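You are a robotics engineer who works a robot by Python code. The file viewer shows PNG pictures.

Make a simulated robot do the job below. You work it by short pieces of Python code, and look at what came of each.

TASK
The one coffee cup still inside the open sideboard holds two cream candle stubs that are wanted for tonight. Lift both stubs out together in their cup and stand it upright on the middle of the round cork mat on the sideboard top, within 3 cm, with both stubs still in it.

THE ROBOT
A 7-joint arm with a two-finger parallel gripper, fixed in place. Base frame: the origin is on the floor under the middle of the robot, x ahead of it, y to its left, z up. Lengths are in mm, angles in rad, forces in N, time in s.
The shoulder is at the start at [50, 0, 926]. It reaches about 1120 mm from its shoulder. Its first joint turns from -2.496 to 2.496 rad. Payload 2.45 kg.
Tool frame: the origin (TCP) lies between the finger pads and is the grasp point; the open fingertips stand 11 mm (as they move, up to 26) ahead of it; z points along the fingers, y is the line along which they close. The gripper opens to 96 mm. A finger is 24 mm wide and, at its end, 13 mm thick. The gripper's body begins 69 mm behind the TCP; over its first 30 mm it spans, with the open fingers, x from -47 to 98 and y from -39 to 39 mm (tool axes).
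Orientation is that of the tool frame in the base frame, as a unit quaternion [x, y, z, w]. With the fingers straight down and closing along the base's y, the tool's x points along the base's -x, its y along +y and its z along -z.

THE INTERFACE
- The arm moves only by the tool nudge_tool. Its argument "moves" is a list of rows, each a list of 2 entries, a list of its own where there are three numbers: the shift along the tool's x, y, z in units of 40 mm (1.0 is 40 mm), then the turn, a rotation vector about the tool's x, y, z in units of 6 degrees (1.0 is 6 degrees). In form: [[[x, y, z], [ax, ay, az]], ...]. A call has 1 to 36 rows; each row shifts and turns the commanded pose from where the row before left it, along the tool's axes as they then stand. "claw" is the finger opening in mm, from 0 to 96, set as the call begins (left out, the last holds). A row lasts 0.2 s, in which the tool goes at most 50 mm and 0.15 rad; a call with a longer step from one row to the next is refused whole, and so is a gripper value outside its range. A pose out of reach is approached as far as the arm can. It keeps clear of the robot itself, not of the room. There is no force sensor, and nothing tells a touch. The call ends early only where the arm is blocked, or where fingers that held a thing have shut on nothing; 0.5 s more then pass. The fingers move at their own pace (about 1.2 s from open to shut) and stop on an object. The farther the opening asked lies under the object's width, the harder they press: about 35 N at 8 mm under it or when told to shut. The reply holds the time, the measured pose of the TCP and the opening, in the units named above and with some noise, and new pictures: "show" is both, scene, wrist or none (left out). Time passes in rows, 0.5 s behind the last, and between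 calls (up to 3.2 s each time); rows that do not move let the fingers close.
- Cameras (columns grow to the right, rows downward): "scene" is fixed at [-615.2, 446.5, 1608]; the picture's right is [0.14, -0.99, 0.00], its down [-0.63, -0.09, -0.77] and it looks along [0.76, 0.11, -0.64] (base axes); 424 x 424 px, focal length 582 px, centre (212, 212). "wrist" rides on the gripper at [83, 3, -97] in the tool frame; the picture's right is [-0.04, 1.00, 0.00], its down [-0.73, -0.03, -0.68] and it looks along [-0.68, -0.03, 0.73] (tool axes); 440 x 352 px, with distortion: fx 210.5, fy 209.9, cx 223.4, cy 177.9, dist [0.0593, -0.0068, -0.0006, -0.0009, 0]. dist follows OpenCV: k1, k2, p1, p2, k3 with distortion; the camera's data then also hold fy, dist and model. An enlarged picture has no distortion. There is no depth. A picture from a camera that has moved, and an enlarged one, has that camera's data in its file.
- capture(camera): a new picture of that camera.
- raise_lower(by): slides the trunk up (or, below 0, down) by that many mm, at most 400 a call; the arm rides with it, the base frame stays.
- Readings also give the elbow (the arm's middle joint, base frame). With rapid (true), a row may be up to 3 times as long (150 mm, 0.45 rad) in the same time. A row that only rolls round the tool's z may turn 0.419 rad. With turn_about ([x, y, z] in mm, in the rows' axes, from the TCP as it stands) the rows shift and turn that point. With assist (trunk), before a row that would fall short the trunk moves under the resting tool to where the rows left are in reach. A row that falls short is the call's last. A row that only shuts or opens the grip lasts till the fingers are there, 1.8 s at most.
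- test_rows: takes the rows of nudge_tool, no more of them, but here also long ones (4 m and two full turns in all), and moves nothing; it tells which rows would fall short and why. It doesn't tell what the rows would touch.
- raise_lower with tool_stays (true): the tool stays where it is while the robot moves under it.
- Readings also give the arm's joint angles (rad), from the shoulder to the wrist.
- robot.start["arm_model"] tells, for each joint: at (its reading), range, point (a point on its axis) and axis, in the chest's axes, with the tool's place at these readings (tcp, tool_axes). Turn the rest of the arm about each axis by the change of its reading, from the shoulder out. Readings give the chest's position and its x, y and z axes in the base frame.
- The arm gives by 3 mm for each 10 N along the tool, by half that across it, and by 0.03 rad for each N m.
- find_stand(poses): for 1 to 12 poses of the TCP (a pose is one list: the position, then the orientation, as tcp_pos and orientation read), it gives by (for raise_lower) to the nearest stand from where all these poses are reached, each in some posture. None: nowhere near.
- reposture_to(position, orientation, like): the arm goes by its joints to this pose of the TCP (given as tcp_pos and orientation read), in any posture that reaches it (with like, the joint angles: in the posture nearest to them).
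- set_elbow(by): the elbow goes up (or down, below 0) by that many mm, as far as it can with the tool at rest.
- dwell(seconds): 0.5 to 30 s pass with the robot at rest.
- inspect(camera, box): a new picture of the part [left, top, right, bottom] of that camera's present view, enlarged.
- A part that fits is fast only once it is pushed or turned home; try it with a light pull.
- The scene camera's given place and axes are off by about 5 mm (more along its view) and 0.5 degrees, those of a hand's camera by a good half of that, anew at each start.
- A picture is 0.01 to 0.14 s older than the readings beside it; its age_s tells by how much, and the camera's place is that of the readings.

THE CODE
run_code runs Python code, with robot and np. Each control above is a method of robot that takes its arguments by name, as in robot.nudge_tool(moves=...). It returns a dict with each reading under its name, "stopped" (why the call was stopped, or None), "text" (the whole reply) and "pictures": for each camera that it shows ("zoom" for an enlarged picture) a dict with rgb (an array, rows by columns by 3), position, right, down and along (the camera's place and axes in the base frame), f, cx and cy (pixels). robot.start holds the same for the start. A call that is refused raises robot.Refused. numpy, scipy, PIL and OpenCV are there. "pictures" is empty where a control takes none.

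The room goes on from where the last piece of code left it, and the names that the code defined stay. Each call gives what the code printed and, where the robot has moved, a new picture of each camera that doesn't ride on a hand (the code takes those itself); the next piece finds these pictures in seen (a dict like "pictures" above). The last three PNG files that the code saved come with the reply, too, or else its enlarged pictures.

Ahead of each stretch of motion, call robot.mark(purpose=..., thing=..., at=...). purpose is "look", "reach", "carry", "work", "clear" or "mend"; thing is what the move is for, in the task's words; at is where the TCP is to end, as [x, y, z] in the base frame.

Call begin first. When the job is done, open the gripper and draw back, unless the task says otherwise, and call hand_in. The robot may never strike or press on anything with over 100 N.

Request:
begin()

```text
The code runs in /workdir/runs/start0.
t: 0.0
tcp_pos: [-58.4, 401.5, 1021.7]
orientation: [0.0, 1.0, 0.0, -0.001]
opening: 96.1
joint angles: [-1.932, 0.07, 0.145, 0.482, -0.333, 0.342, 2.049]
elbow: [23.4, 238.7, 1419.8]
trunk travel left (down, up): [-586.0, 54.0]
chest position: [0.5, 0.7, 1011.0]
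chest axes: [[1.0, 0.0004, 0.0001], [-0.0004, 1.0, -0.0002], [-0.0001, 0.0002, 1.0]]
at 0 s; pictures: scene
```

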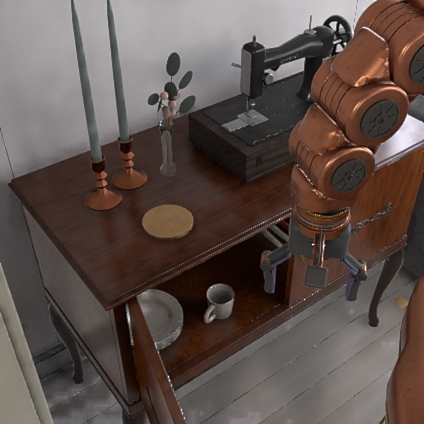

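```python
from PIL import Image
import json
print({k:v for k,v in robot.start.items() if k!='pictures'})
def save(p,name): Image.fromarray(np.array(p['rgb']).astype(np.uint8)).save(name)
s=robot.capture(camera='scene'); print(s['pictures'].keys())
S0=s['pictures']['scene']
print({k:v for k,v in S0.items() if k!='rgb'})
z=robot.inspect(camera='scene',box=[185,265,255,335]); Z1=z['pictures']['zoom']; save(Z1,'z1.png')
print({k:v for k,v in Z1.items() if k!='rgb'}, Z1['rgb'].shape)
z=robot.inspect(camera='scene',box=[100,190,320,410]); Z2=z['pictures']['zoom']; save(Z2,'z2.png')
w=robot.capture(camera='wrist'); W0=w['pictures']['wrist']; save(W0,'w0.png')
print({k:v for k,v in W0.items() if k!='rgb'})
```

```text
{'stopped': None, 'text': 't: 0.0\ntcp_pos: [-58.4, 401.5, 1021.7]\norientation: [0.0, 1.0, 0.0, -0.001]\nopening: 96.1\njoint angles: [-1.932, 0.07, 0.145, 0.482, -0.333, 0.342, 2.049]\nelbow: [23.4, 238.7, 1419.8]\ntrunk travel left (down, up): [-586.0, 54.0]\nchest position: [0.5, 0.7, 1011.0]\nchest axes: [[1.0, 0.0004, 0.0001], [-0.0004, 1.0, -0.0002], [-0.0001, 0.0002, 1.0]]', 't': 0.0, 'tcp_pos': [-58.4, 401.5, 1021.7], 'orientation': [0.0, 1.0, 0.0, -0.001], 'opening': 96.1, 'joint angles': [-1.932, 0.07, 0.145, 0.482, -0.333, 0.342, 2.049], 'elbow': [23.4, 238.7, 1419.8], 'trunk travel left (down, up)': [-586.0, 54.0], 'chest position': [0.5, 0.7, 1011.0], 'chest axes': [[1.0, 0.0004, 0.0001], [-0.0004, 1.0, -0.0002], [-0.0001, 0.0002, 1.0]], 'arm_model': {'at': [-1.93278, 0.06999, 0.14469, 0.48101, -0.33283, 0.34121, 2.04832], 'range': [[-2.46091, 2.46091], [-0.41888, 0.64577], [-0.62832, 0.62832], [-0.29671, 0.64577], [-2.86234, 2.86234], [-0.68068, 0.68068], [-3.00197, 3.00197]], 'point': [[50.1, -0.2, -84.9], [44.9, 13.4, 138.6], [44.1, 44.0, 274.2],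 [24.5, 240.9, 410.2], [-2.8, 293.8, 373.9], [-58.1, 400.5, 222.1], [-58.1, 400.5, 162.1]], 'axis': [[-0.0001, 0.0002, -1.0], [-2.8057, -1.0622, -0.0001], [-0.6926, 1.8294, -0.4167], [-3.6695, -1.1349, 1.1167], [-0.3928, 0.7588, -0.5196], [-2.6642, -1.3792, -0.0001], [-0.0003, 0.0006, -1.0]], 'slides': [False, False, False, False, False, False, False], 'tcp': [-58.1, 400.6, 10.5], 'tool_axes': [[-1.0, -0.0002, 0.0003], [-0.0002, 1.0, 0.0006], [-0.0003, 0.0006, -1.0]]}}
dict_keys(['scene'])
{'position': array([-615.2,  446.5, 1608. ]), 'right': array([ 0.1448, -0.9895,  0.    ]), 'down': array([-0.6337, -0.0927, -0.768 ]), 'along': array([ 0.7599,  0.1112, -0.6405]), 'f': 582.5, 'cx': 212.0, 'cy': 212.0, 'age_s': 0.088}
{'position': array([-615.2,  446.5, 1608. ]), 'right': array([ 0.1448, -0.9895,  0.    ]), 'down': array([-0.6337, -0.0927, -0.768 ]), 'along': array([ 0.7599,  0.1112, -0.6405]), 'f': 3528.1, 'cx': 163.5, 'cy': -321.0, 'age_s': 0.088} (424, 424, 3)
{'position': array([-142.1,  403.5, 1117.4]), 'right': array([3.890e-02, 9.992e-01, 1.000e-04]), 'down': array([ 0.7337, -0.0287,  0.6789]), 'along': array([ 0.6784, -0.0264, -0.7343]), 'f': 210.5, 'cx': 223.4, 'cy': 177.9, 'fy': 209.9, 'dist': array([ 0.0593, -0.0068, -0.0006, -0.0009,  0.    ]), 'model': 'radial', 'age_s': 0.04}
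at 0 s; pictures: z1.png, z2.png, w0.png
```

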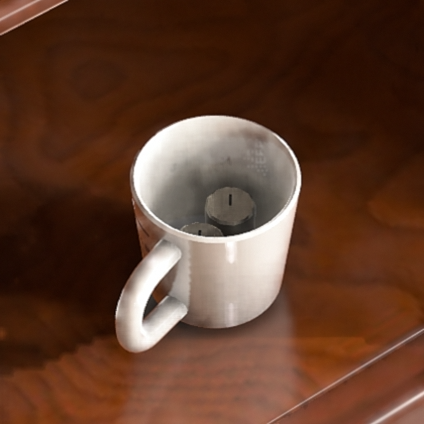

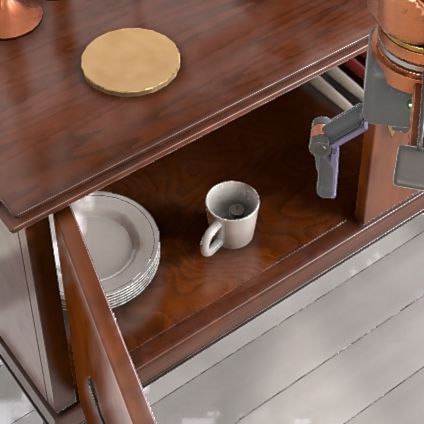

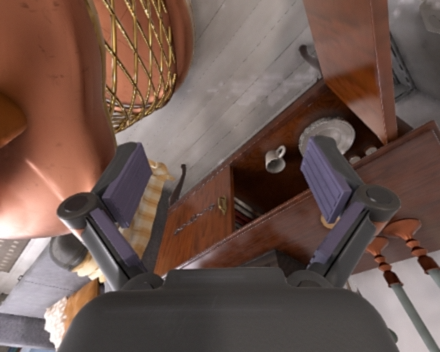

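```python
z=robot.inspect(camera='wrist',box=[245,130,305,190]); WZ1=z['pictures']['zoom']; save(WZ1,'wz1.png')
print({k:v for k,v in WZ1.items() if k!='rgb'}, WZ1['rgb'].shape)
z=robot.inspect(camera='wrist',box=[200,60,420,280]); WZ2=z['pictures']['zoom']; save(WZ2,'wz2.png')
print({k:v for k,v in WZ2.items() if k!='rgb'}, WZ2['rgb'].shape)
Image.fromarray(S0['rgb']).resize((1272,1272),Image.LANCZOS).save('s0.png')
```

```text
{'position': array([-142.1,  403.5, 1117.4]), 'right': array([3.890e-02, 9.992e-01, 1.000e-04]), 'down': array([ 0.7337, -0.0287,  0.6789]), 'along': array([ 0.6784, -0.0264, -0.7343]), 'f': 1231.5, 'cx': -80.0, 'cy': 279.7, 'age_s': 0.04} (351, 440, 3)
{'position': array([-142.1,  403.5, 1117.4]), 'right': array([3.890e-02, 9.992e-01, 1.000e-04]), 'down': array([ 0.7337, -0.0287,  0.6789]), 'along': array([ 0.6784, -0.0264, -0.7343]), 'f': 340.2, 'cx': 90.8, 'cy': 187.4, 'age_s': 0.04} (351, 440, 3)
at 0 s; pictures: wz1.png, wz2.png, s0.png
```

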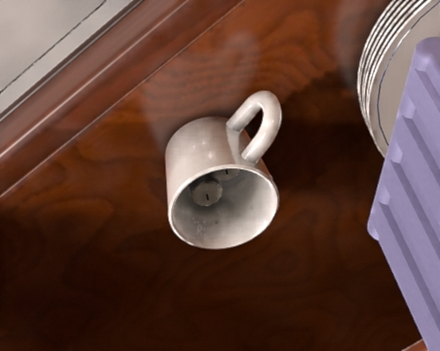

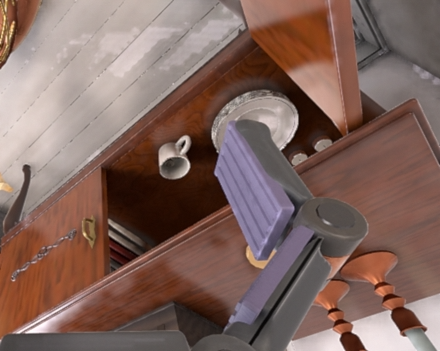

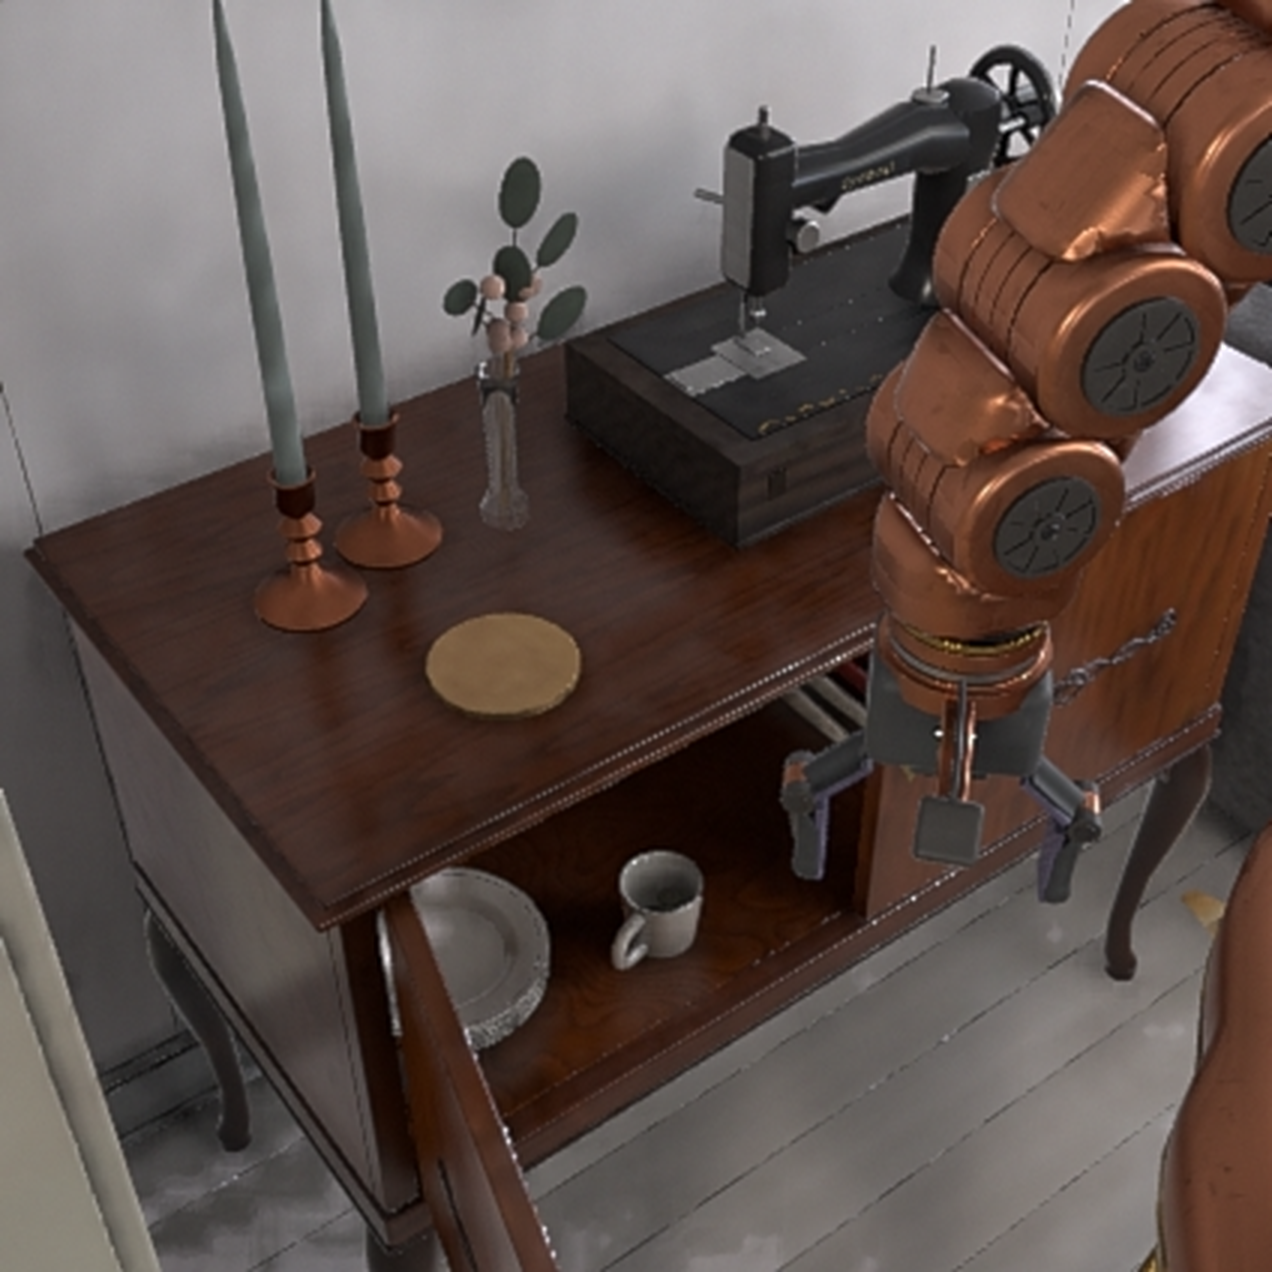

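```python
import cv2
from scipy.spatial.transform import Rotation as Rot
np.set_printoptions(precision=3,suppress=True,linewidth=160)
def ray(p,u,v):
    if p.get('dist') is not None:
        K=np.array([[p['f'],0,p['cx']],[0,p['fy'],p['cy']],[0,0,1]])
        x,y=cv2.undistortPoints(np.array([[[u,v]]],float),K,np.array(p['dist']))[0,0]
    else:
        x=(u-p['cx'])/p['f'];y=(v-p['cy'])/p.get('fy',p['f'])
    d=np.array(p['along'])+x*np.array(p['right'])+y*np.array(p['down'])
    return np.array(p['position'],float),d/np.linalg.norm(d)
def proj(p,P):
    P=np.atleast_2d(P)-p['position']
    x=P@p['right']/(P@p['along']);y=P@p['down']/(P@p['along'])
    if p.get('dist') is not None:
        k1,k2,p1,p2,k3=p['dist'];r2=x*x+y*y;s=1+k1*r2+k2*r2**2+k3*r2**3
        x,y=x*s+2*p1*x*y+p2*(r2+2*x*x),y*s+p1*(r2+2*y*y)+2*p2*x*y
    return np.c_[p['cx']+p['f']*x,p['cy']+p.get('fy',p['f'])*y]
def atz(p,u,v,z):
    o,d=ray(p,u,v);return o+d*(z-o[2])/d[2]
def tri(*obs):
    A=np.zeros((3,3));b=np.zeros(3);R=[ray(*o) for o in obs]
    for o,d in R:
        M=np.eye(3)-np.outer(d,d);A+=M;b+=M@o
    X=np.linalg.solve(A,b)
    return X,[round(float(np.linalg.norm(np.cross(X-o,d))),1) for o,d in R]
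print('rim',tri((Z1,216,178),(WZ1,223,206)))
print('wick',tri((Z1,230,204),(WZ1,207,193)))
print('corner top',tri((S0,320/3,930/3),(WZ2,416,98)))
print('right door bottom',tri((Z2,359,224),(WZ2,103,167)))
print('legs',atz(S0,1120/3,975/3,0),atz(S0,233/3,1145/3,0))
def insp(cam,box,name=None,scale=2):
    p=robot.inspect(camera=cam,box=box)['pictures']['zoom']
    if name:
        im=Image.fromarray(p['rgb']); im.resize((im.width*scale,im.height*scale),Image.LANCZOS).save(name)
    return p
Z3=insp('scene',[90,270,170,350],'z3.png')
WZ3=insp('wrist',[360,100,440,180],'wz3.png')
Z4=insp('scene',[130,185,204,259],'z4.png')
```

```text
rim (array([319.695, 562.117, 564.181]), [1.6, 1.6])
wick (array([326.249, 557.169, 543.083]), [1.2, 1.2])
corner top (array([ 44.217, 735.284, 795.733]), [1.9, 1.9])
right door bottom (array([285.331, 408.866, 592.624]), [3.2, 3.2])
legs [763.841  78.167   0.   ] [ 393.156 1027.764    0.   ]
at 0 s; pictures: z3.png, wz3.png, z4.png
```

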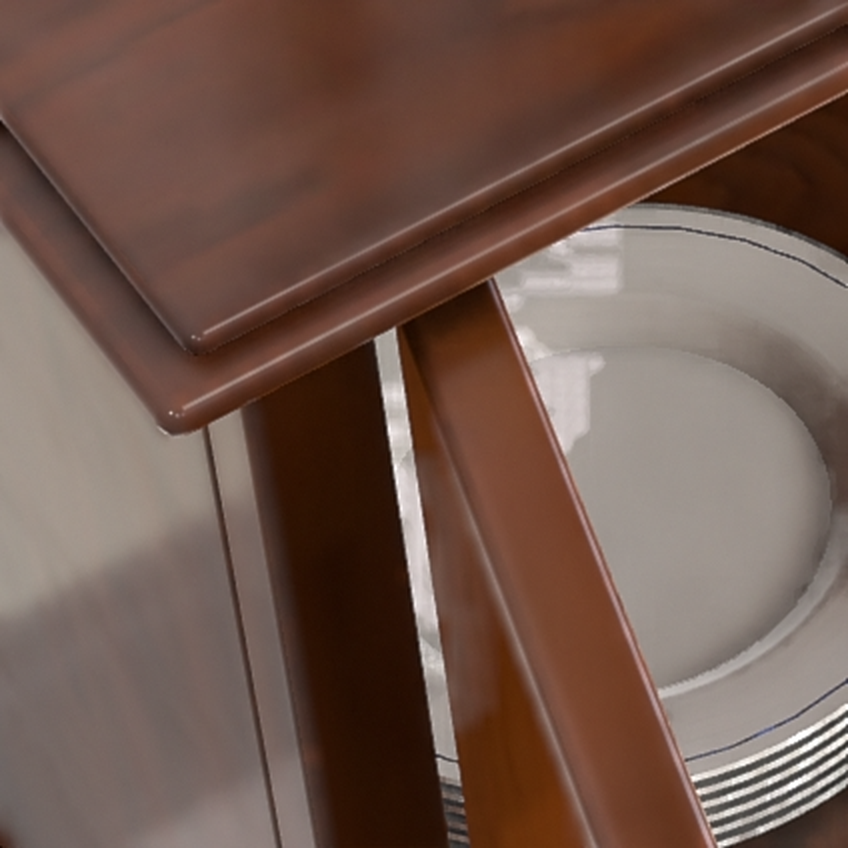

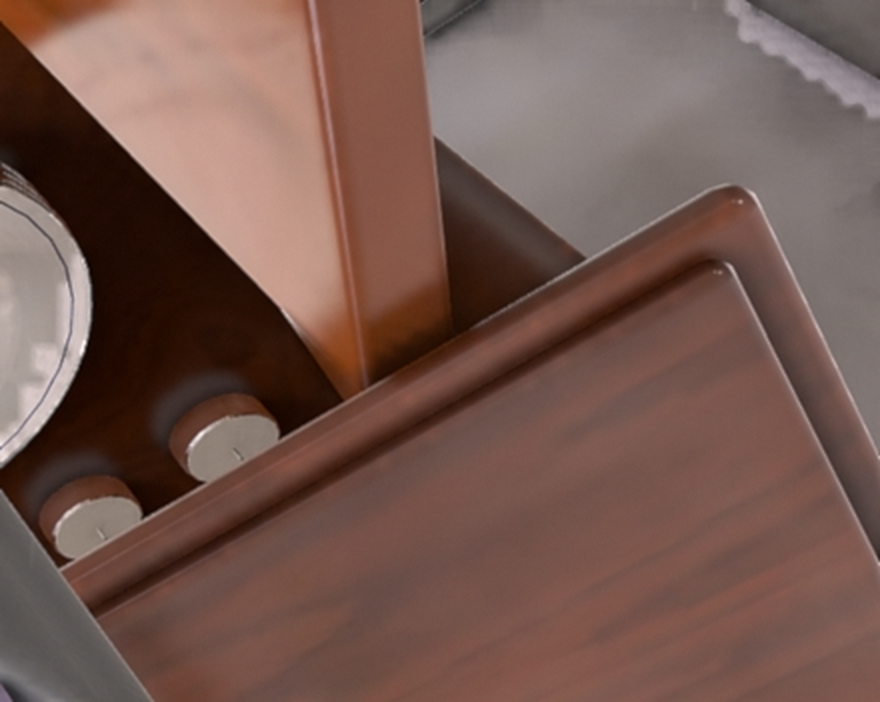

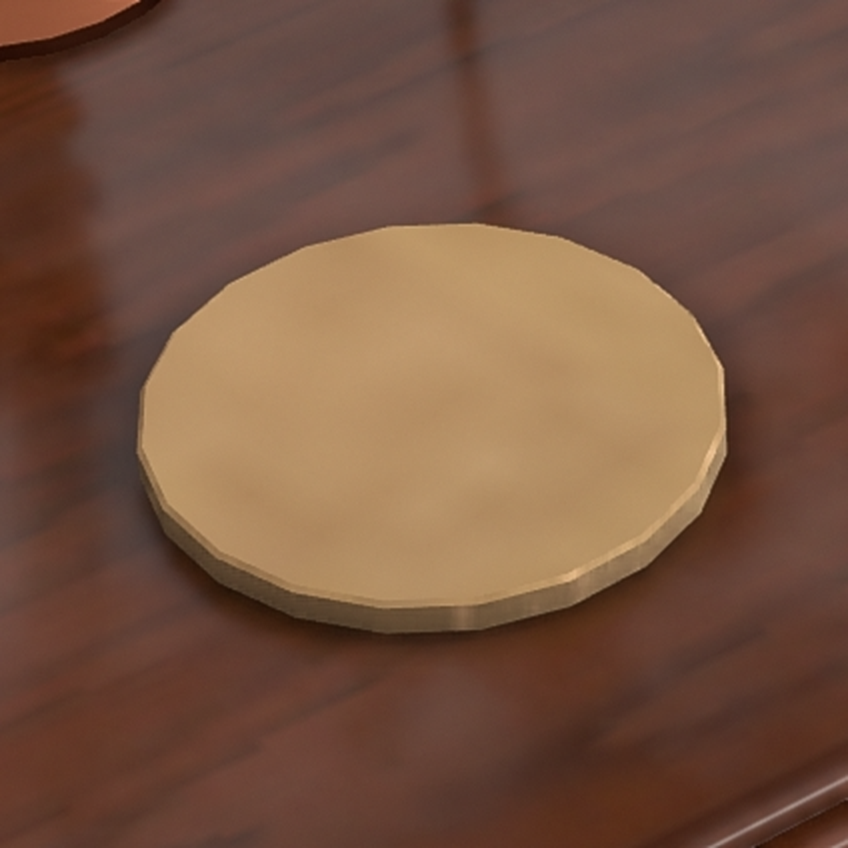

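```python
print('corner upper',tri((Z3,197/2,342/2),(WZ3,721/2,268/2)))
print('corner lower',tri((Z3,174/2,418/2),(WZ3,739/2,196/2)))
WZ4=insp('wrist',[340,190,440,290],'wz4.png')
Z5=insp('scene',[70,125,170,225],'z5.png')
WZ5=insp('wrist',[160,145,280,265],'wz5.png')
```

```text
corner upper (array([ 58.529, 735.33 , 800.922]), [1.6, 1.6])
corner lower (array([ 47.334, 736.946, 793.802]), [1.6, 1.6])
at 0 s; pictures: wz4.png, z5.png, wz5.png
```

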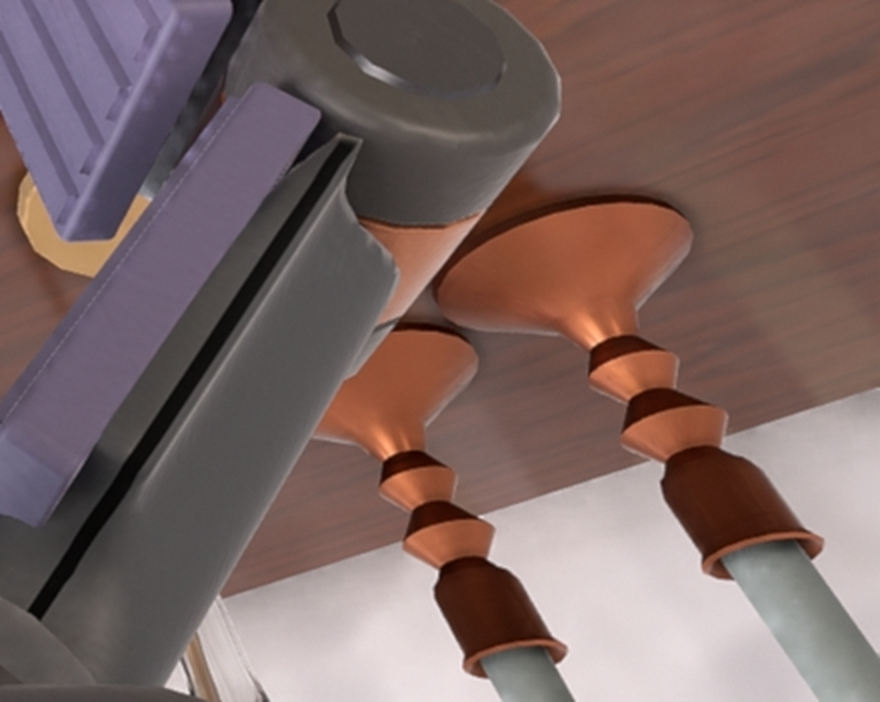

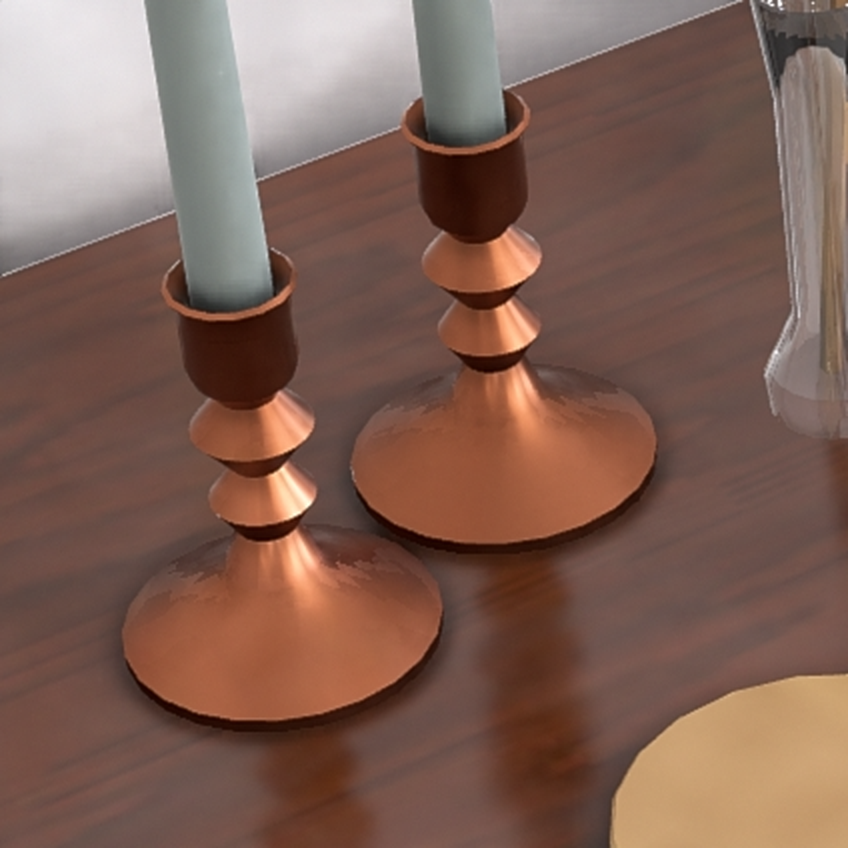

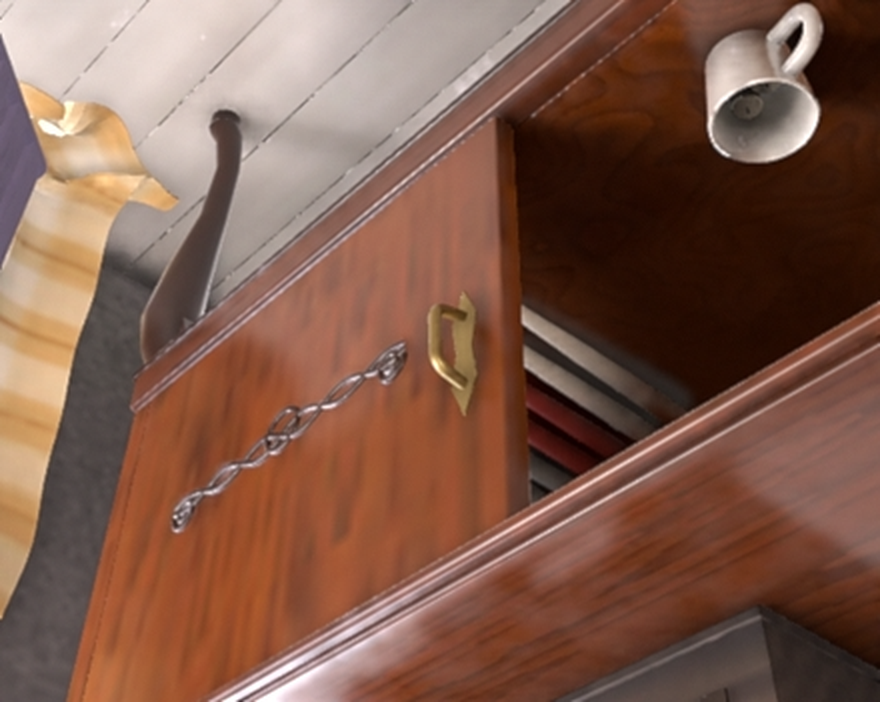

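```python
print('cs1 cup',tri((Z5,229/2,285/2),(WZ4,762/2,556/2)))
print('cs2 cup',tri((Z5,466/2,121/2),(WZ4,515/2,659/2)))
print('cs1 base',tri((Z5,283/2,622/2),(WZ4,565/2,268/2)))
print('sew corner',tri((S0,740/3,468/3),(WZ5,790/2,720/2)), tri((S0,738/3,548/3),(WZ5,762/2,605/2)))
Z6=insp('scene',[250,265,330,345],'z6.png')
Z7=insp('scene',[340,225,424,335],'z7.png')
WZ6=insp('wrist',[270,0,440,150],'wz6.png')
```

```text
cs1 cup (array([347.589, 833.477, 907.943]), [4.2, 4.2])
cs2 cup (array([427.589, 795.294, 908.105]), [5.0, 5.0])
cs1 base (array([340.835, 829.714, 806.526]), [4.4, 4.4])
sew corner (array([487.263, 537.234, 845.797]), [11.7, 11.7]) (array([448.201, 529.474, 801.688]), [7.6, 7.6])
at 0 s; pictures: z6.png, z7.png, wz6.png
```

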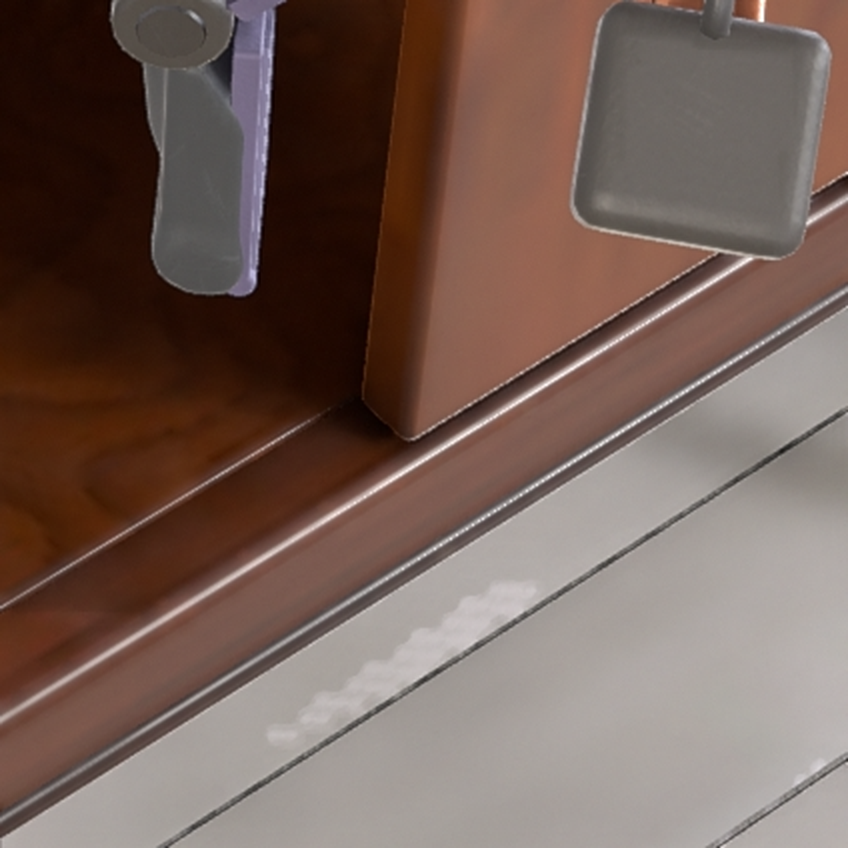

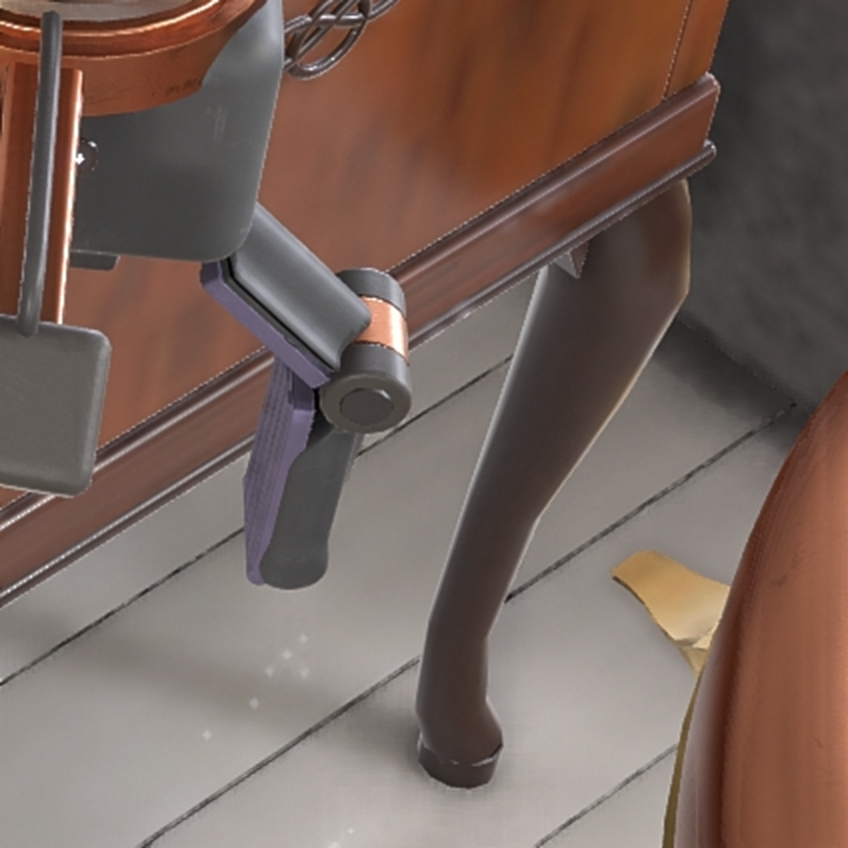

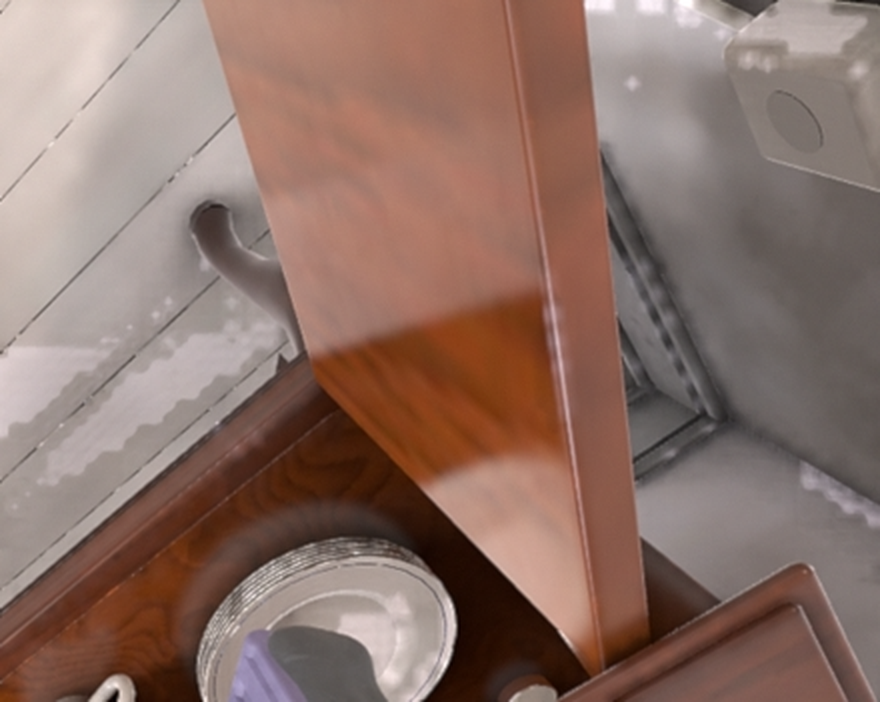

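```python
from scipy.optimize import least_squares
M={'rim':[(Z1,216,178),(WZ1,223,206)],
'wick':[(Z1,230,205),(WZ1,207,193)],
'cu':[(Z3,197/2,342/2),(WZ3,721/2,268/2)],
'cl':[(Z3,174/2,418/2),(WZ3,739/2,196/2)],
'cs1':[(Z5,229/2,285/2),(WZ4,762/2,556/2)],
'cs2':[(Z5,466/2,121/2),(WZ4,515/2,659/2)],
'cs1b':[(Z5,283/2,622/2),(WZ4,565/2,268/2)],
'doorb':[(Z6,205,220),(WZ5,497/2,117/2)],
'plinth':[(Z7,716/2,78/2),(WZ5,132/2,412/2)],
'foot':[(Z7,458/2,765/2),(WZ5,226/2,123/2)],
}
for k,v in M.items(): print(k,tri(*v))
def adj(p,x):
    q=dict(p);R=Rot.from_rotvec(x[3:6]).as_matrix()
    q['position']=p['position']+x[:3]
    for k in('right','down','along'): q[k]=R@p[k]
    return q
def isS(p): return p['position'][0]<-600
keys=list(M)
def res(x):
    r=list(x[:3]/5)+list(x[3:6]/0.006)+list(x[6:9]/3)+list(x[9:12]/0.005)
    P={k:x[12+3*i:15+3*i] for i,k in enumerate(keys)}
    for k in keys:
        for p,u,v in M[k]:
            q=adj(p,x[:6] if isS(p) else x[6:12])
            r+=list((proj(q,P[k])[0]-[u,v])/1.5)
    r+=[P['foot'][2]/2,(P['cs1'][2]-P['cs2'][2])/1,(P['cs1b'][2]-3-P['cu'][2])/2,(P['doorb'][2]-P['plinth'][2]-3)/3]
    return np.array(r)
x0=np.r_[np.zeros(12),np.concatenate([tri(*M[k])[0] for k in keys])]
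sol=least_squares(res,x0,x_scale=np.r_[[1,1,1,.001,.001,.001]*2,np.ones(3*len(keys))])
print(sol.cost,sol.x[:12])
cov=np.linalg.inv(sol.jac.T@sol.jac);sd=np.sqrt(np.diag(cov))
for i,k in enumerate(keys): print(k,sol.x[12+3*i:15+3*i],sd[12+3*i:15+3*i])
```

```text
rim (array([319.695, 562.117, 564.181]), [1.6, 1.6])
wick (array([326.521, 557.24 , 542.459]), [1.0, 1.0])
cu (array([ 58.529, 735.33 , 800.922]), [1.6, 1.6])
cl (array([ 47.334, 736.946, 793.802]), [1.6, 1.6])
cs1 (array([347.589, 833.477, 907.943]), [4.2, 4.2])
cs2 (array([427.589, 795.294, 908.105]), [5.0, 5.0])
cs1b (array([340.835, 829.714, 806.526]), [4.4, 4.4])
doorb (array([260.846, 404.85 , 620.433]), [3.5, 3.5])
plinth (array([892.287,  17.897, 319.021]), [2.3, 2.3])
foot (array([ 962.051,   27.519, -232.418]), [4.7, 4.7])
3.3844124770024293 [-0.424  0.491 -1.198  0.002  0.002  0.006  0.152 -0.177  0.541 -0.002  0.    -0.004]
rim [377.294 578.491 494.225] [10.698  5.146 12.561]
wick [387.436 573.712 467.087] [11.202  5.203 13.333]
cu [ 66.215 746.257 787.366] [4.437 4.735 5.415]
cl [ 54.794 748.    779.933] [4.4   4.777 5.457]
cs1 [359.177 844.405 898.803] [6.695 5.479 4.942]
cs2 [440.71  805.425 898.868] [7.434 5.344 4.976]
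cs1b [357.769 844.008 791.252] [7.    5.715 5.612]
doorb [416.708 403.391 433.067] [16.482  4.753 19.248]
plinth [752.094  66.6   429.976] [22.423  8.632 19.129]
foot [761.198  90.41   -0.049] [8.684 6.808 1.999]
at 0 s; pictures: none, as the robot has not moved
```

```python
XS=sol.x[:6];XW=sol.x[6:12]
aS=lambda p:adj(p,XS); aW=lambda p:adj(p,XW)
print('mat',atz(aS(Z4),216,207,795), 'diam',np.linalg.norm(atz(aS(Z4),69,215,795)-atz(aS(Z4),363,200,795)))
print('rim L R',atz(aS(Z1),131,178,494),atz(aS(Z1),301,178,494))
print('handle',tri((aS(Z1),168,250),(aW(WZ1),250,156)),tri((aS(Z1),128,318),(aW(WZ1),272,108)))
print('top edge',atz(aS(Z3),424,25,780),atz(aS(S0),423,141,787),atz(aW(WZ5),104,350,780))
print('door top inner',atz(aS(Z3),246,140,765),atz(aS(S0),555/3,423,765),atz(aW(WZ6),300,333,765),atz(aW(WZ6),254,0,765))
print('plates',atz(aS(S0),550/3,950/3,460),atz(aS(S0),460/3,950/3,460))
def Rtool(head,th):
    h=np.radians(head);t=np.radians(th)
    z=np.array([np.cos(h)*np.sin(t),np.sin(h)*np.sin(t),-np.cos(t)]);y=np.array([-np.sin(h),np.cos(h),0]);x=np.cross(y,z)
    return Rot.from_matrix(np.c_[x,y,z])
def pose(P,head,th): return list(map(float,P))+list(map(float,Rtool(head,th).as_quat()))
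for hd in (0,8,15):
  for th in (42,50):
    print(hd,th,robot.find_stand(poses=[pose([377,578,478],hd,th),pose([250,470,500],hd,th)])['text'])
for hd in (8,25,45,60):
    print('mat',hd,robot.find_stand(poses=[pose([333,680,845],hd,47)])['text'])
```

```text
mat [298.399 683.545 795.   ] diam 109.18727423607936
rim L R [372.517 613.939 494.   ] [383.082 543.289 494.   ]
handle (array([347.045, 594.322, 480.413]), [0.3, 0.3]) (array([318.85 , 606.765, 468.05 ]), [0.3, 0.3])
top edge [158.639 650.095 780.   ] [711.086 104.282 787.   ] [577.5   221.148 780.   ]
door top inner [106.805 705.783 765.   ] [-139.076  564.576  765.   ] [105.277 706.13  765.   ] [-112.439  582.482  765.   ]
plates [319.985 665.446 460.   ] [308.765 740.385 460.   ]
0 42 by: -100.0
0 50 by: -100.0
8 42 by: -100.0
8 50 by: -100.0
15 42 by: 0.0
15 50 by: -100.0
mat 8 by: 0.0
mat 25 by: 0.0
mat 45 by: 0.0
mat 60 by: 0.0
at 0 s; pictures: scene
```

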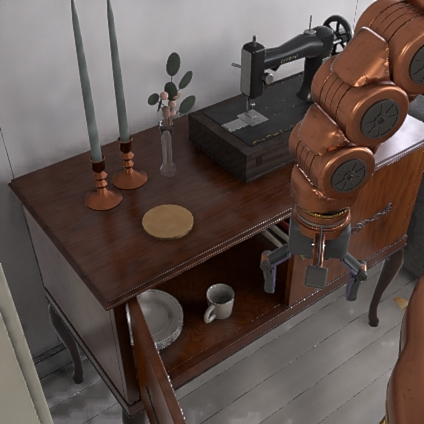

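```python
robot.mark(purpose='reach',thing='coffee cup',at=[-58,401,622])
r=robot.raise_lower(by=-400); print(r['text'])
W1=robot.capture(camera='wrist')['pictures']['wrist']
Image.fromarray(W1['rgb']).resize((880,704),Image.LANCZOS).save('w1.png')
print(proj(W1,[377,578,494]))
```

```text
t: 5.5
tcp_pos: [-57.3, 401.1, 620.5]
orientation: [0.0, 1.0, 0.0, -0.001]
opening: 96.1
joint angles: [-1.932, 0.07, 0.143, 0.48, -0.33, 0.342, 2.046]
elbow: [24.4, 242.0, 1023.9]
trunk travel left (down, up): [-186.0, 454.0]
chest position: [0.3, -0.5, 611.3]
chest axes: [[1.0, 0.0, 0.0001], [0.0, 1.0, -0.0002], [-0.0001, 0.0002, 1.0]]
[[304.707 270.959]]
at 6 s; pictures: scene, w1.png
```

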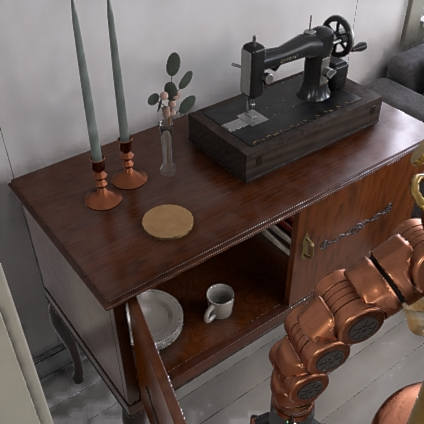

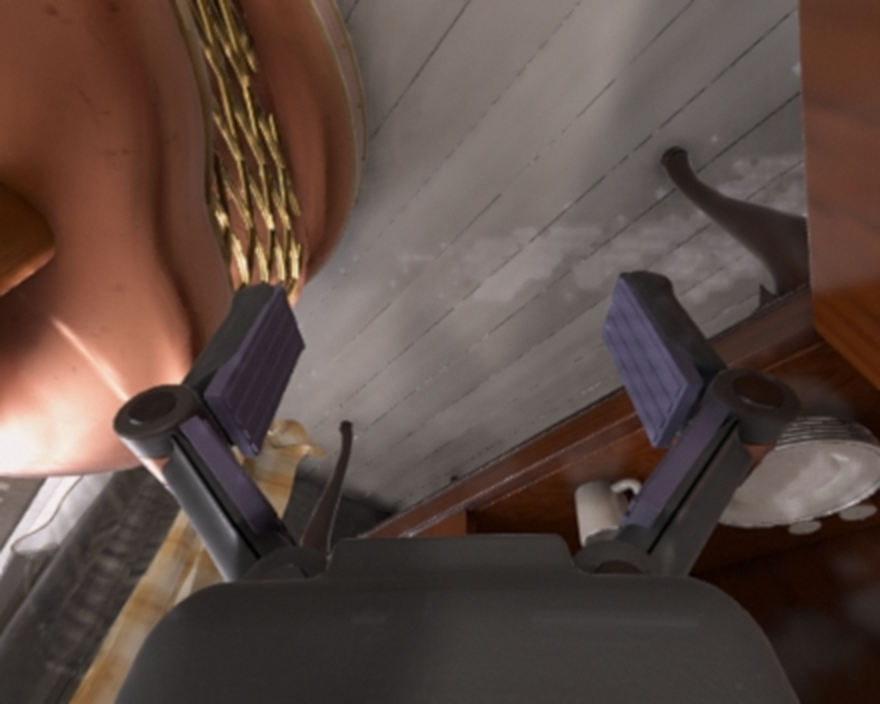

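```python
W1a=insp('wrist',[270,225,340,281],'a.png')
W1b=insp('wrist',[150,195,260,283],'b.png')
Z8=insp('scene',[250,195,370,315],'c.png')
```

```text
at 6 s; pictures: a.png, b.png, c.png
```

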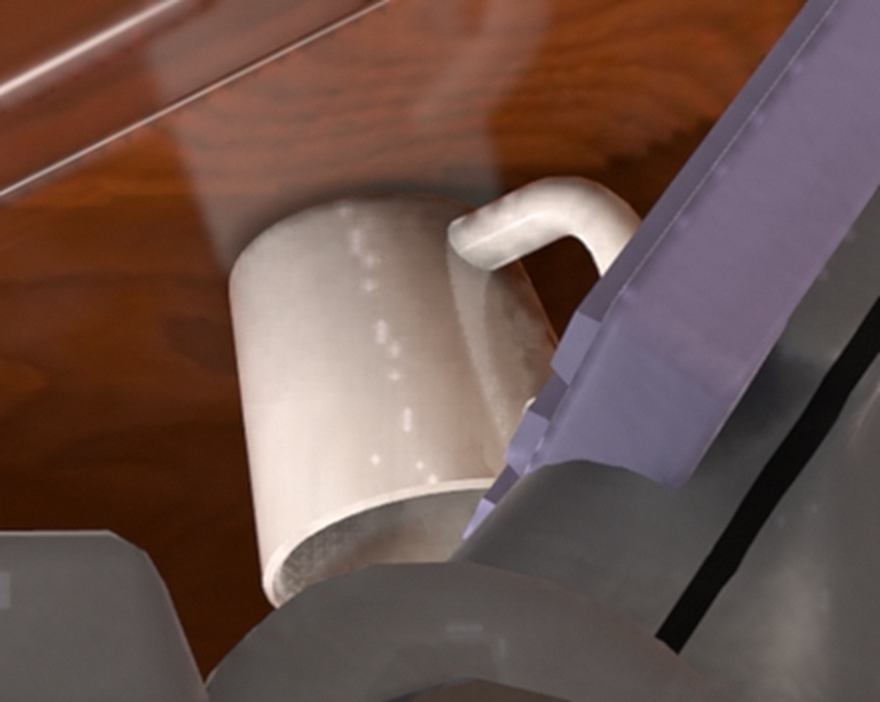

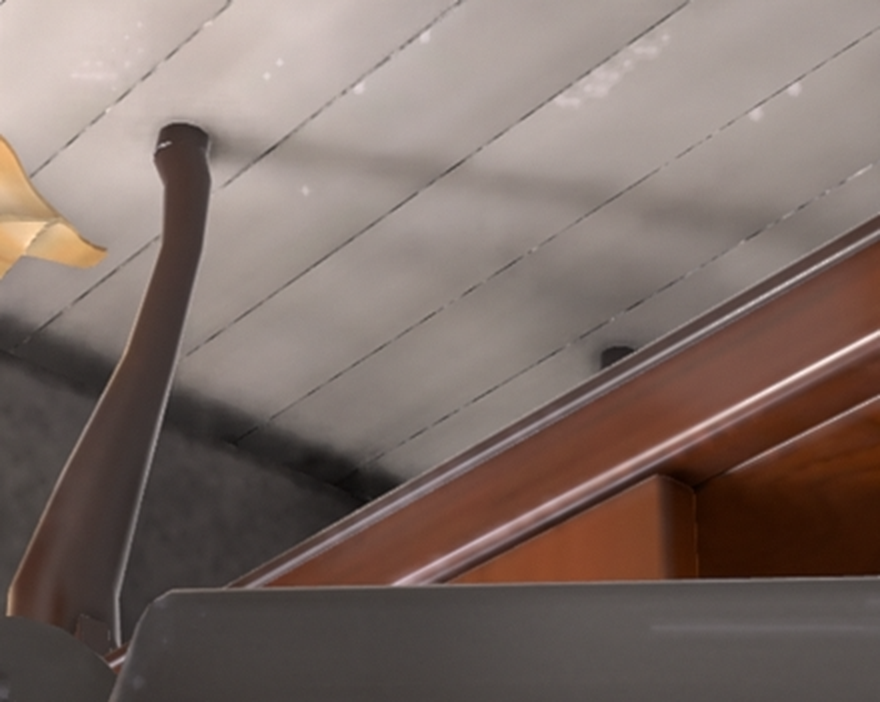

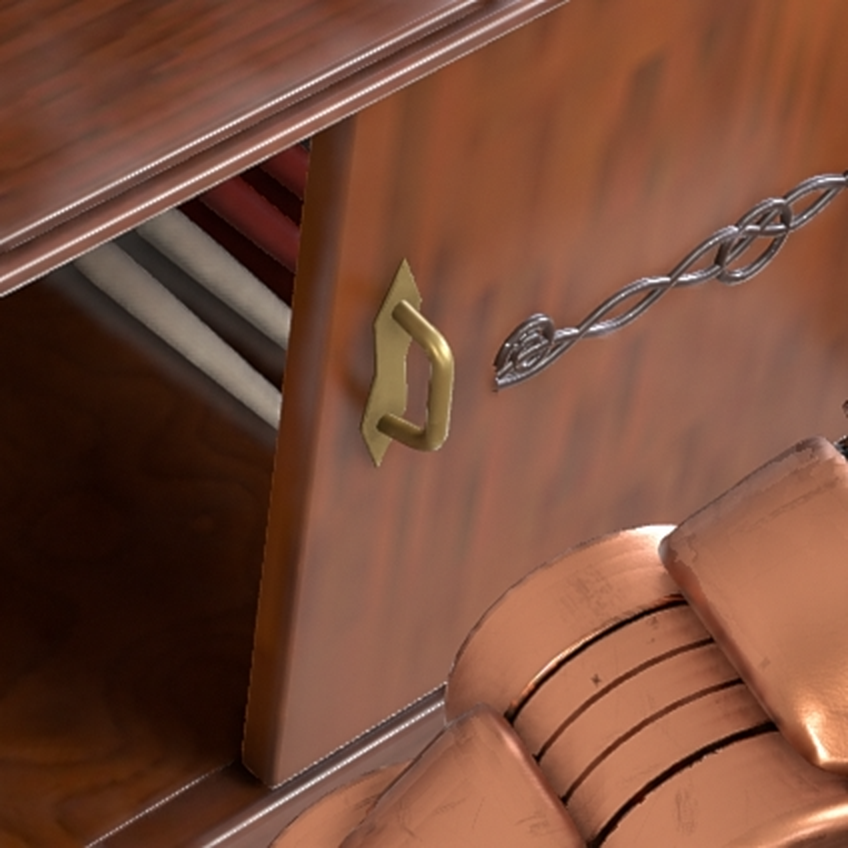

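```python
def adjc(p,x):
    q=dict(p);B=np.c_[p['right'],p['down'],p['along']]
    B2=B@Rot.from_rotvec(x[3:6]).as_matrix()
    q['position']=p['position']+B@x[:3];q['right'],q['down'],q['along']=B2.T
    return q
M['doorb'].append((W1b,657/2,474/2))
M['foot'].append((W1b,183/2,138/2))
M['htop']=[(Z8,405/2,257/2),(WZ5,464/2,418/2)]
M['hbot']=[(Z8,377/2,468/2),(WZ5,464/2,291/2)]
M['hlow']=[(Z1,172,309),(WZ1,235,125),(W1a,474/2,244/2)]
M.pop('rim',None)
RIM=[(Z1,131,178),(Z1,301,178),(Z1,216,116),(Z1,216,240),(WZ1,167,212),(WZ1,279,200),(WZ1,218,249),(WZ1,228,164),(W1a,264/2,580/2),(W1a,330/2,523/2),(W1a,410/2,492/2),(W1a,480/2,481/2)]
BASE=[(Z1,218,328),(Z1,250,321),(Z1,190,324),(WZ1,210,117),(WZ1,185,124),(W1a,390/2,194/2),(W1a,300/2,209/2),(W1a,255/2,236/2),(W1a,450/2,198/2)]
def circ_res(q,u,v,c,rad):
    a=np.linspace(0,2*np.pi,721);pts=proj(q,c+rad*np.c_[np.cos(a),np.sin(a),0*a])
    i=np.argmin(((pts[:-1]-[u,v])**2).sum(1));t=pts[i+1]-pts[i];t/=np.linalg.norm(t);d=np.array([u,v])-pts[i]
    return t[0]*d[1]-t[1]*d[0]
def bundle():
    global XS,XW,PT,CUP
    keys=list(M)
    def res(x):
        r=list(x[:3]/5)+list(x[3:6]/0.006)+list(x[6:9]/3)+list(x[9:12]/0.005)
        P={k:x[18+3*i:21+3*i] for i,k in enumerate(keys)}
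        A=lambda p:adjc(p,x[:6] if isS(p) else x[6:12])
        sg=lambda p:np.hypot(1,p['f']*0.001*(not isS(p)))
        for k in keys:
            for p,u,v in M[k]: r+=list((proj(A(p),P[k])[0]-[u,v])/sg(p)/1.3)
        cx,cy,zt,zb,rt,rb=x[12:18]
        for p,u,v in RIM: r.append(circ_res(A(p),u,v,np.array([cx,cy,zt]),rt)/sg(p)/1.3)
        for p,u,v in BASE: r.append(circ_res(A(p),u,v,np.array([cx,cy,zb]),rb)/sg(p)/1.5)
        r+=[P['foot'][2]/3,(P['cs1'][2]-P['cs2'][2])/1,(P['cs1b'][2]-3-P['cu'][2])/2,(P['doorb'][2]-P['plinth'][2]-3)/3]
        r+=list((P['htop']-P['hbot'])[:2]/0.5)+list((P['cs1']-P['cs1b'])[:2]/1)
        return np.array(r)
    x0=np.r_[np.zeros(12),377,578,494,430,35,30,np.concatenate([tri(*M[k])[0] for k in keys])]
    s=least_squares(res,x0,x_scale=np.r_[[1,1,1,.001,.001,.001]*2,np.ones(6+3*len(keys))])
    sd=np.sqrt(np.diag(np.linalg.inv(s.jac.T@s.jac)))
    XS=s.x[:6];XW=s.x[6:12];CUP=s.x[12:18];PT={k:s.x[18+3*i:21+3*i] for i,k in enumerate(keys)}
    print('cost',s.cost,s.x[:12]);print('cup',CUP,sd[12:18])
    for i,k in enumerate(keys): print(k,PT[k],sd[18+3*i:21+3*i])
bundle()
A=lambda p:adjc(p,XS if isS(p) else XW)
```

```text
cost 7.986276215254299 [-1.57   2.766  0.937 -0.001 -0.006 -0.001 -0.487  0.441  0.217  0.    -0.003  0.002]
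cup [381.037 579.65  491.839 426.707  35.535  27.371] [4.396 3.719 2.813 2.94  0.302 1.625]
wick [387.244 574.223 468.246] [ 9.498  3.939 10.162]
cu [ 66.724 747.036 786.746] [3.919 3.407 3.588]
cl [ 55.335 748.768 779.323] [3.932 3.429 3.607]
cs1 [359.227 844.918 898.825] [5.47  4.315 3.499]
cs2 [441.135 806.029 898.843] [6.12  4.444 3.577]
cs1b [359.074 844.971 790.647] [5.518 4.299 3.833]
doorb [423.823 403.822 425.821] [5.325 3.825 3.657]
plinth [761.785  64.589 422.777] [8.14  5.181 4.695]
foot [762.262  90.887   0.846] [7.406 5.186 2.874]
htop [447.395 380.434 674.344] [22.403  4.07  18.193]
hbot [447.393 380.395 573.92 ] [22.407  4.079 20.643]
hlow [352.074 593.66  438.83 ] [4.558 3.712 3.149]
at 6 s; pictures: none, as the robot has not moved
```

```python
from scipy.interpolate import CubicSpline, PchipInterpolator
from scipy.spatial.transform import Slerp
def rows_from(P0,R0,Ps,Rs):
    out=[];P=np.array(P0,float);R=R0
    for p,q in zip(Ps,Rs):
        out.append([(R.inv().apply(np.array(p)-P)/40).tolist(),((R.inv()*q).as_rotvec()/np.radians(6)).tolist()]);P=np.array(p,float);R=q
    return out
def ease(n):
    t=np.arange(1,n+1)/n; return 0.25*t+0.75*(1-np.cos(np.pi*t))/2
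def bez(C,s):
    C=[np.array(c,float) for c in C]
    while len(C)>1: C=[a*(1-s)+b*s for a,b in zip(C,C[1:])]
    return C[0]
def plan(r,ctrl,R1,n,rot_end=1.0):
    P0=np.array(r['tcp_pos']);R0=Rot.from_quat(r['orientation'])
    ss=ease(n);sl=Slerp([0,1],Rot.concatenate([R0,R1]))
    Ps=[bez([P0]+list(ctrl),s) for s in ss];Rs=[sl(min(1,s/rot_end)) for s in ss]
    return rows_from(P0,R0,Ps,Rs)
RG=Rtool(8,46);PRE=np.array([275,565,532.]);G=np.array([381,580,472.])
rows=plan(r,[[110,530,580],PRE],RG,16)
print(max(np.linalg.norm(a)*40 for a,b in rows),max(np.linalg.norm(b)*6 for a,b in rows))
ext=rows_from(PRE,RG,[G,G+[0,0,20],[230,480,510]],[RG]*3)
t=robot.test_rows(moves=rows+ext);print(t)
```

```text
34.1488430308842 4.152069314641666
{'stopped': None, 'text': 'every row is in reach', 'every row is in reach': '', 'pictures': {}}
at 6 s; pictures: scene
```

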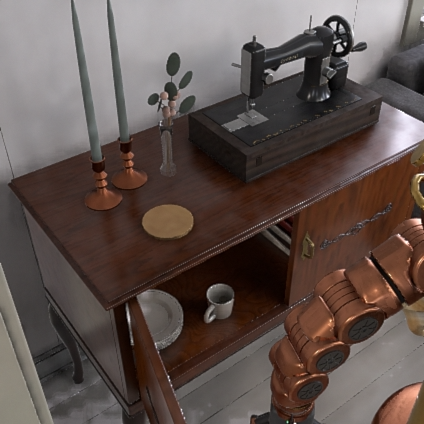

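```python
robot.mark(purpose='reach',thing='coffee cup',at=PRE.tolist())
r=robot.nudge_tool(moves=rows,claw=96);print(r['text'])
W2=robot.capture(camera='wrist')['pictures']['wrist']
def overlay(p,name,circles,scale=2):
    im=cv2.resize(np.ascontiguousarray(p['rgb']),None,fx=scale,fy=scale,interpolation=cv2.INTER_CUBIC)
    a=np.linspace(0,2*np.pi,49)
    for c,rad in circles:
        for u,v in proj(A(p),np.array(c)+rad*np.c_[np.cos(a),np.sin(a),0*a])*scale: cv2.circle(im,(int(u),int(v)),1,(0,255,0),-1)
    Image.fromarray(im).save(name)
cc=lambda:[([CUP[0],CUP[1],CUP[2]],CUP[4]),([CUP[0],CUP[1],CUP[3]],CUP[5])]
overlay(W2,'a.png',cc())
u,v=proj(W2,[381,580,460])[0]
W2a=insp('wrist',[int(u-62),int(v-50),int(u+63),int(v+50)]);overlay(W2a,'b.png',cc())
```

```text
t: 9.1
tcp_pos: [272.7, 564.6, 531.5]
orientation: [-0.066, 0.919, 0.025, 0.389]
opening: 96.1
joint angles: [-1.358, 0.255, -0.202, 0.398, -0.723, 0.278, 2.03]
elbow: [36.0, 392.4, 880.6]
joints allow a turn about the tool's z of: [1.222, -5.061]
trunk travel left (down, up): [-186.0, 454.0]
chest position: [0.3, -0.4, 610.8]
chest axes: [[1.0, 0.0, 0.0], [0.0, 1.0, -0.0003], [0.0, 0.0003, 1.0]]
at 9 s; pictures: scene, a.png, b.png
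```

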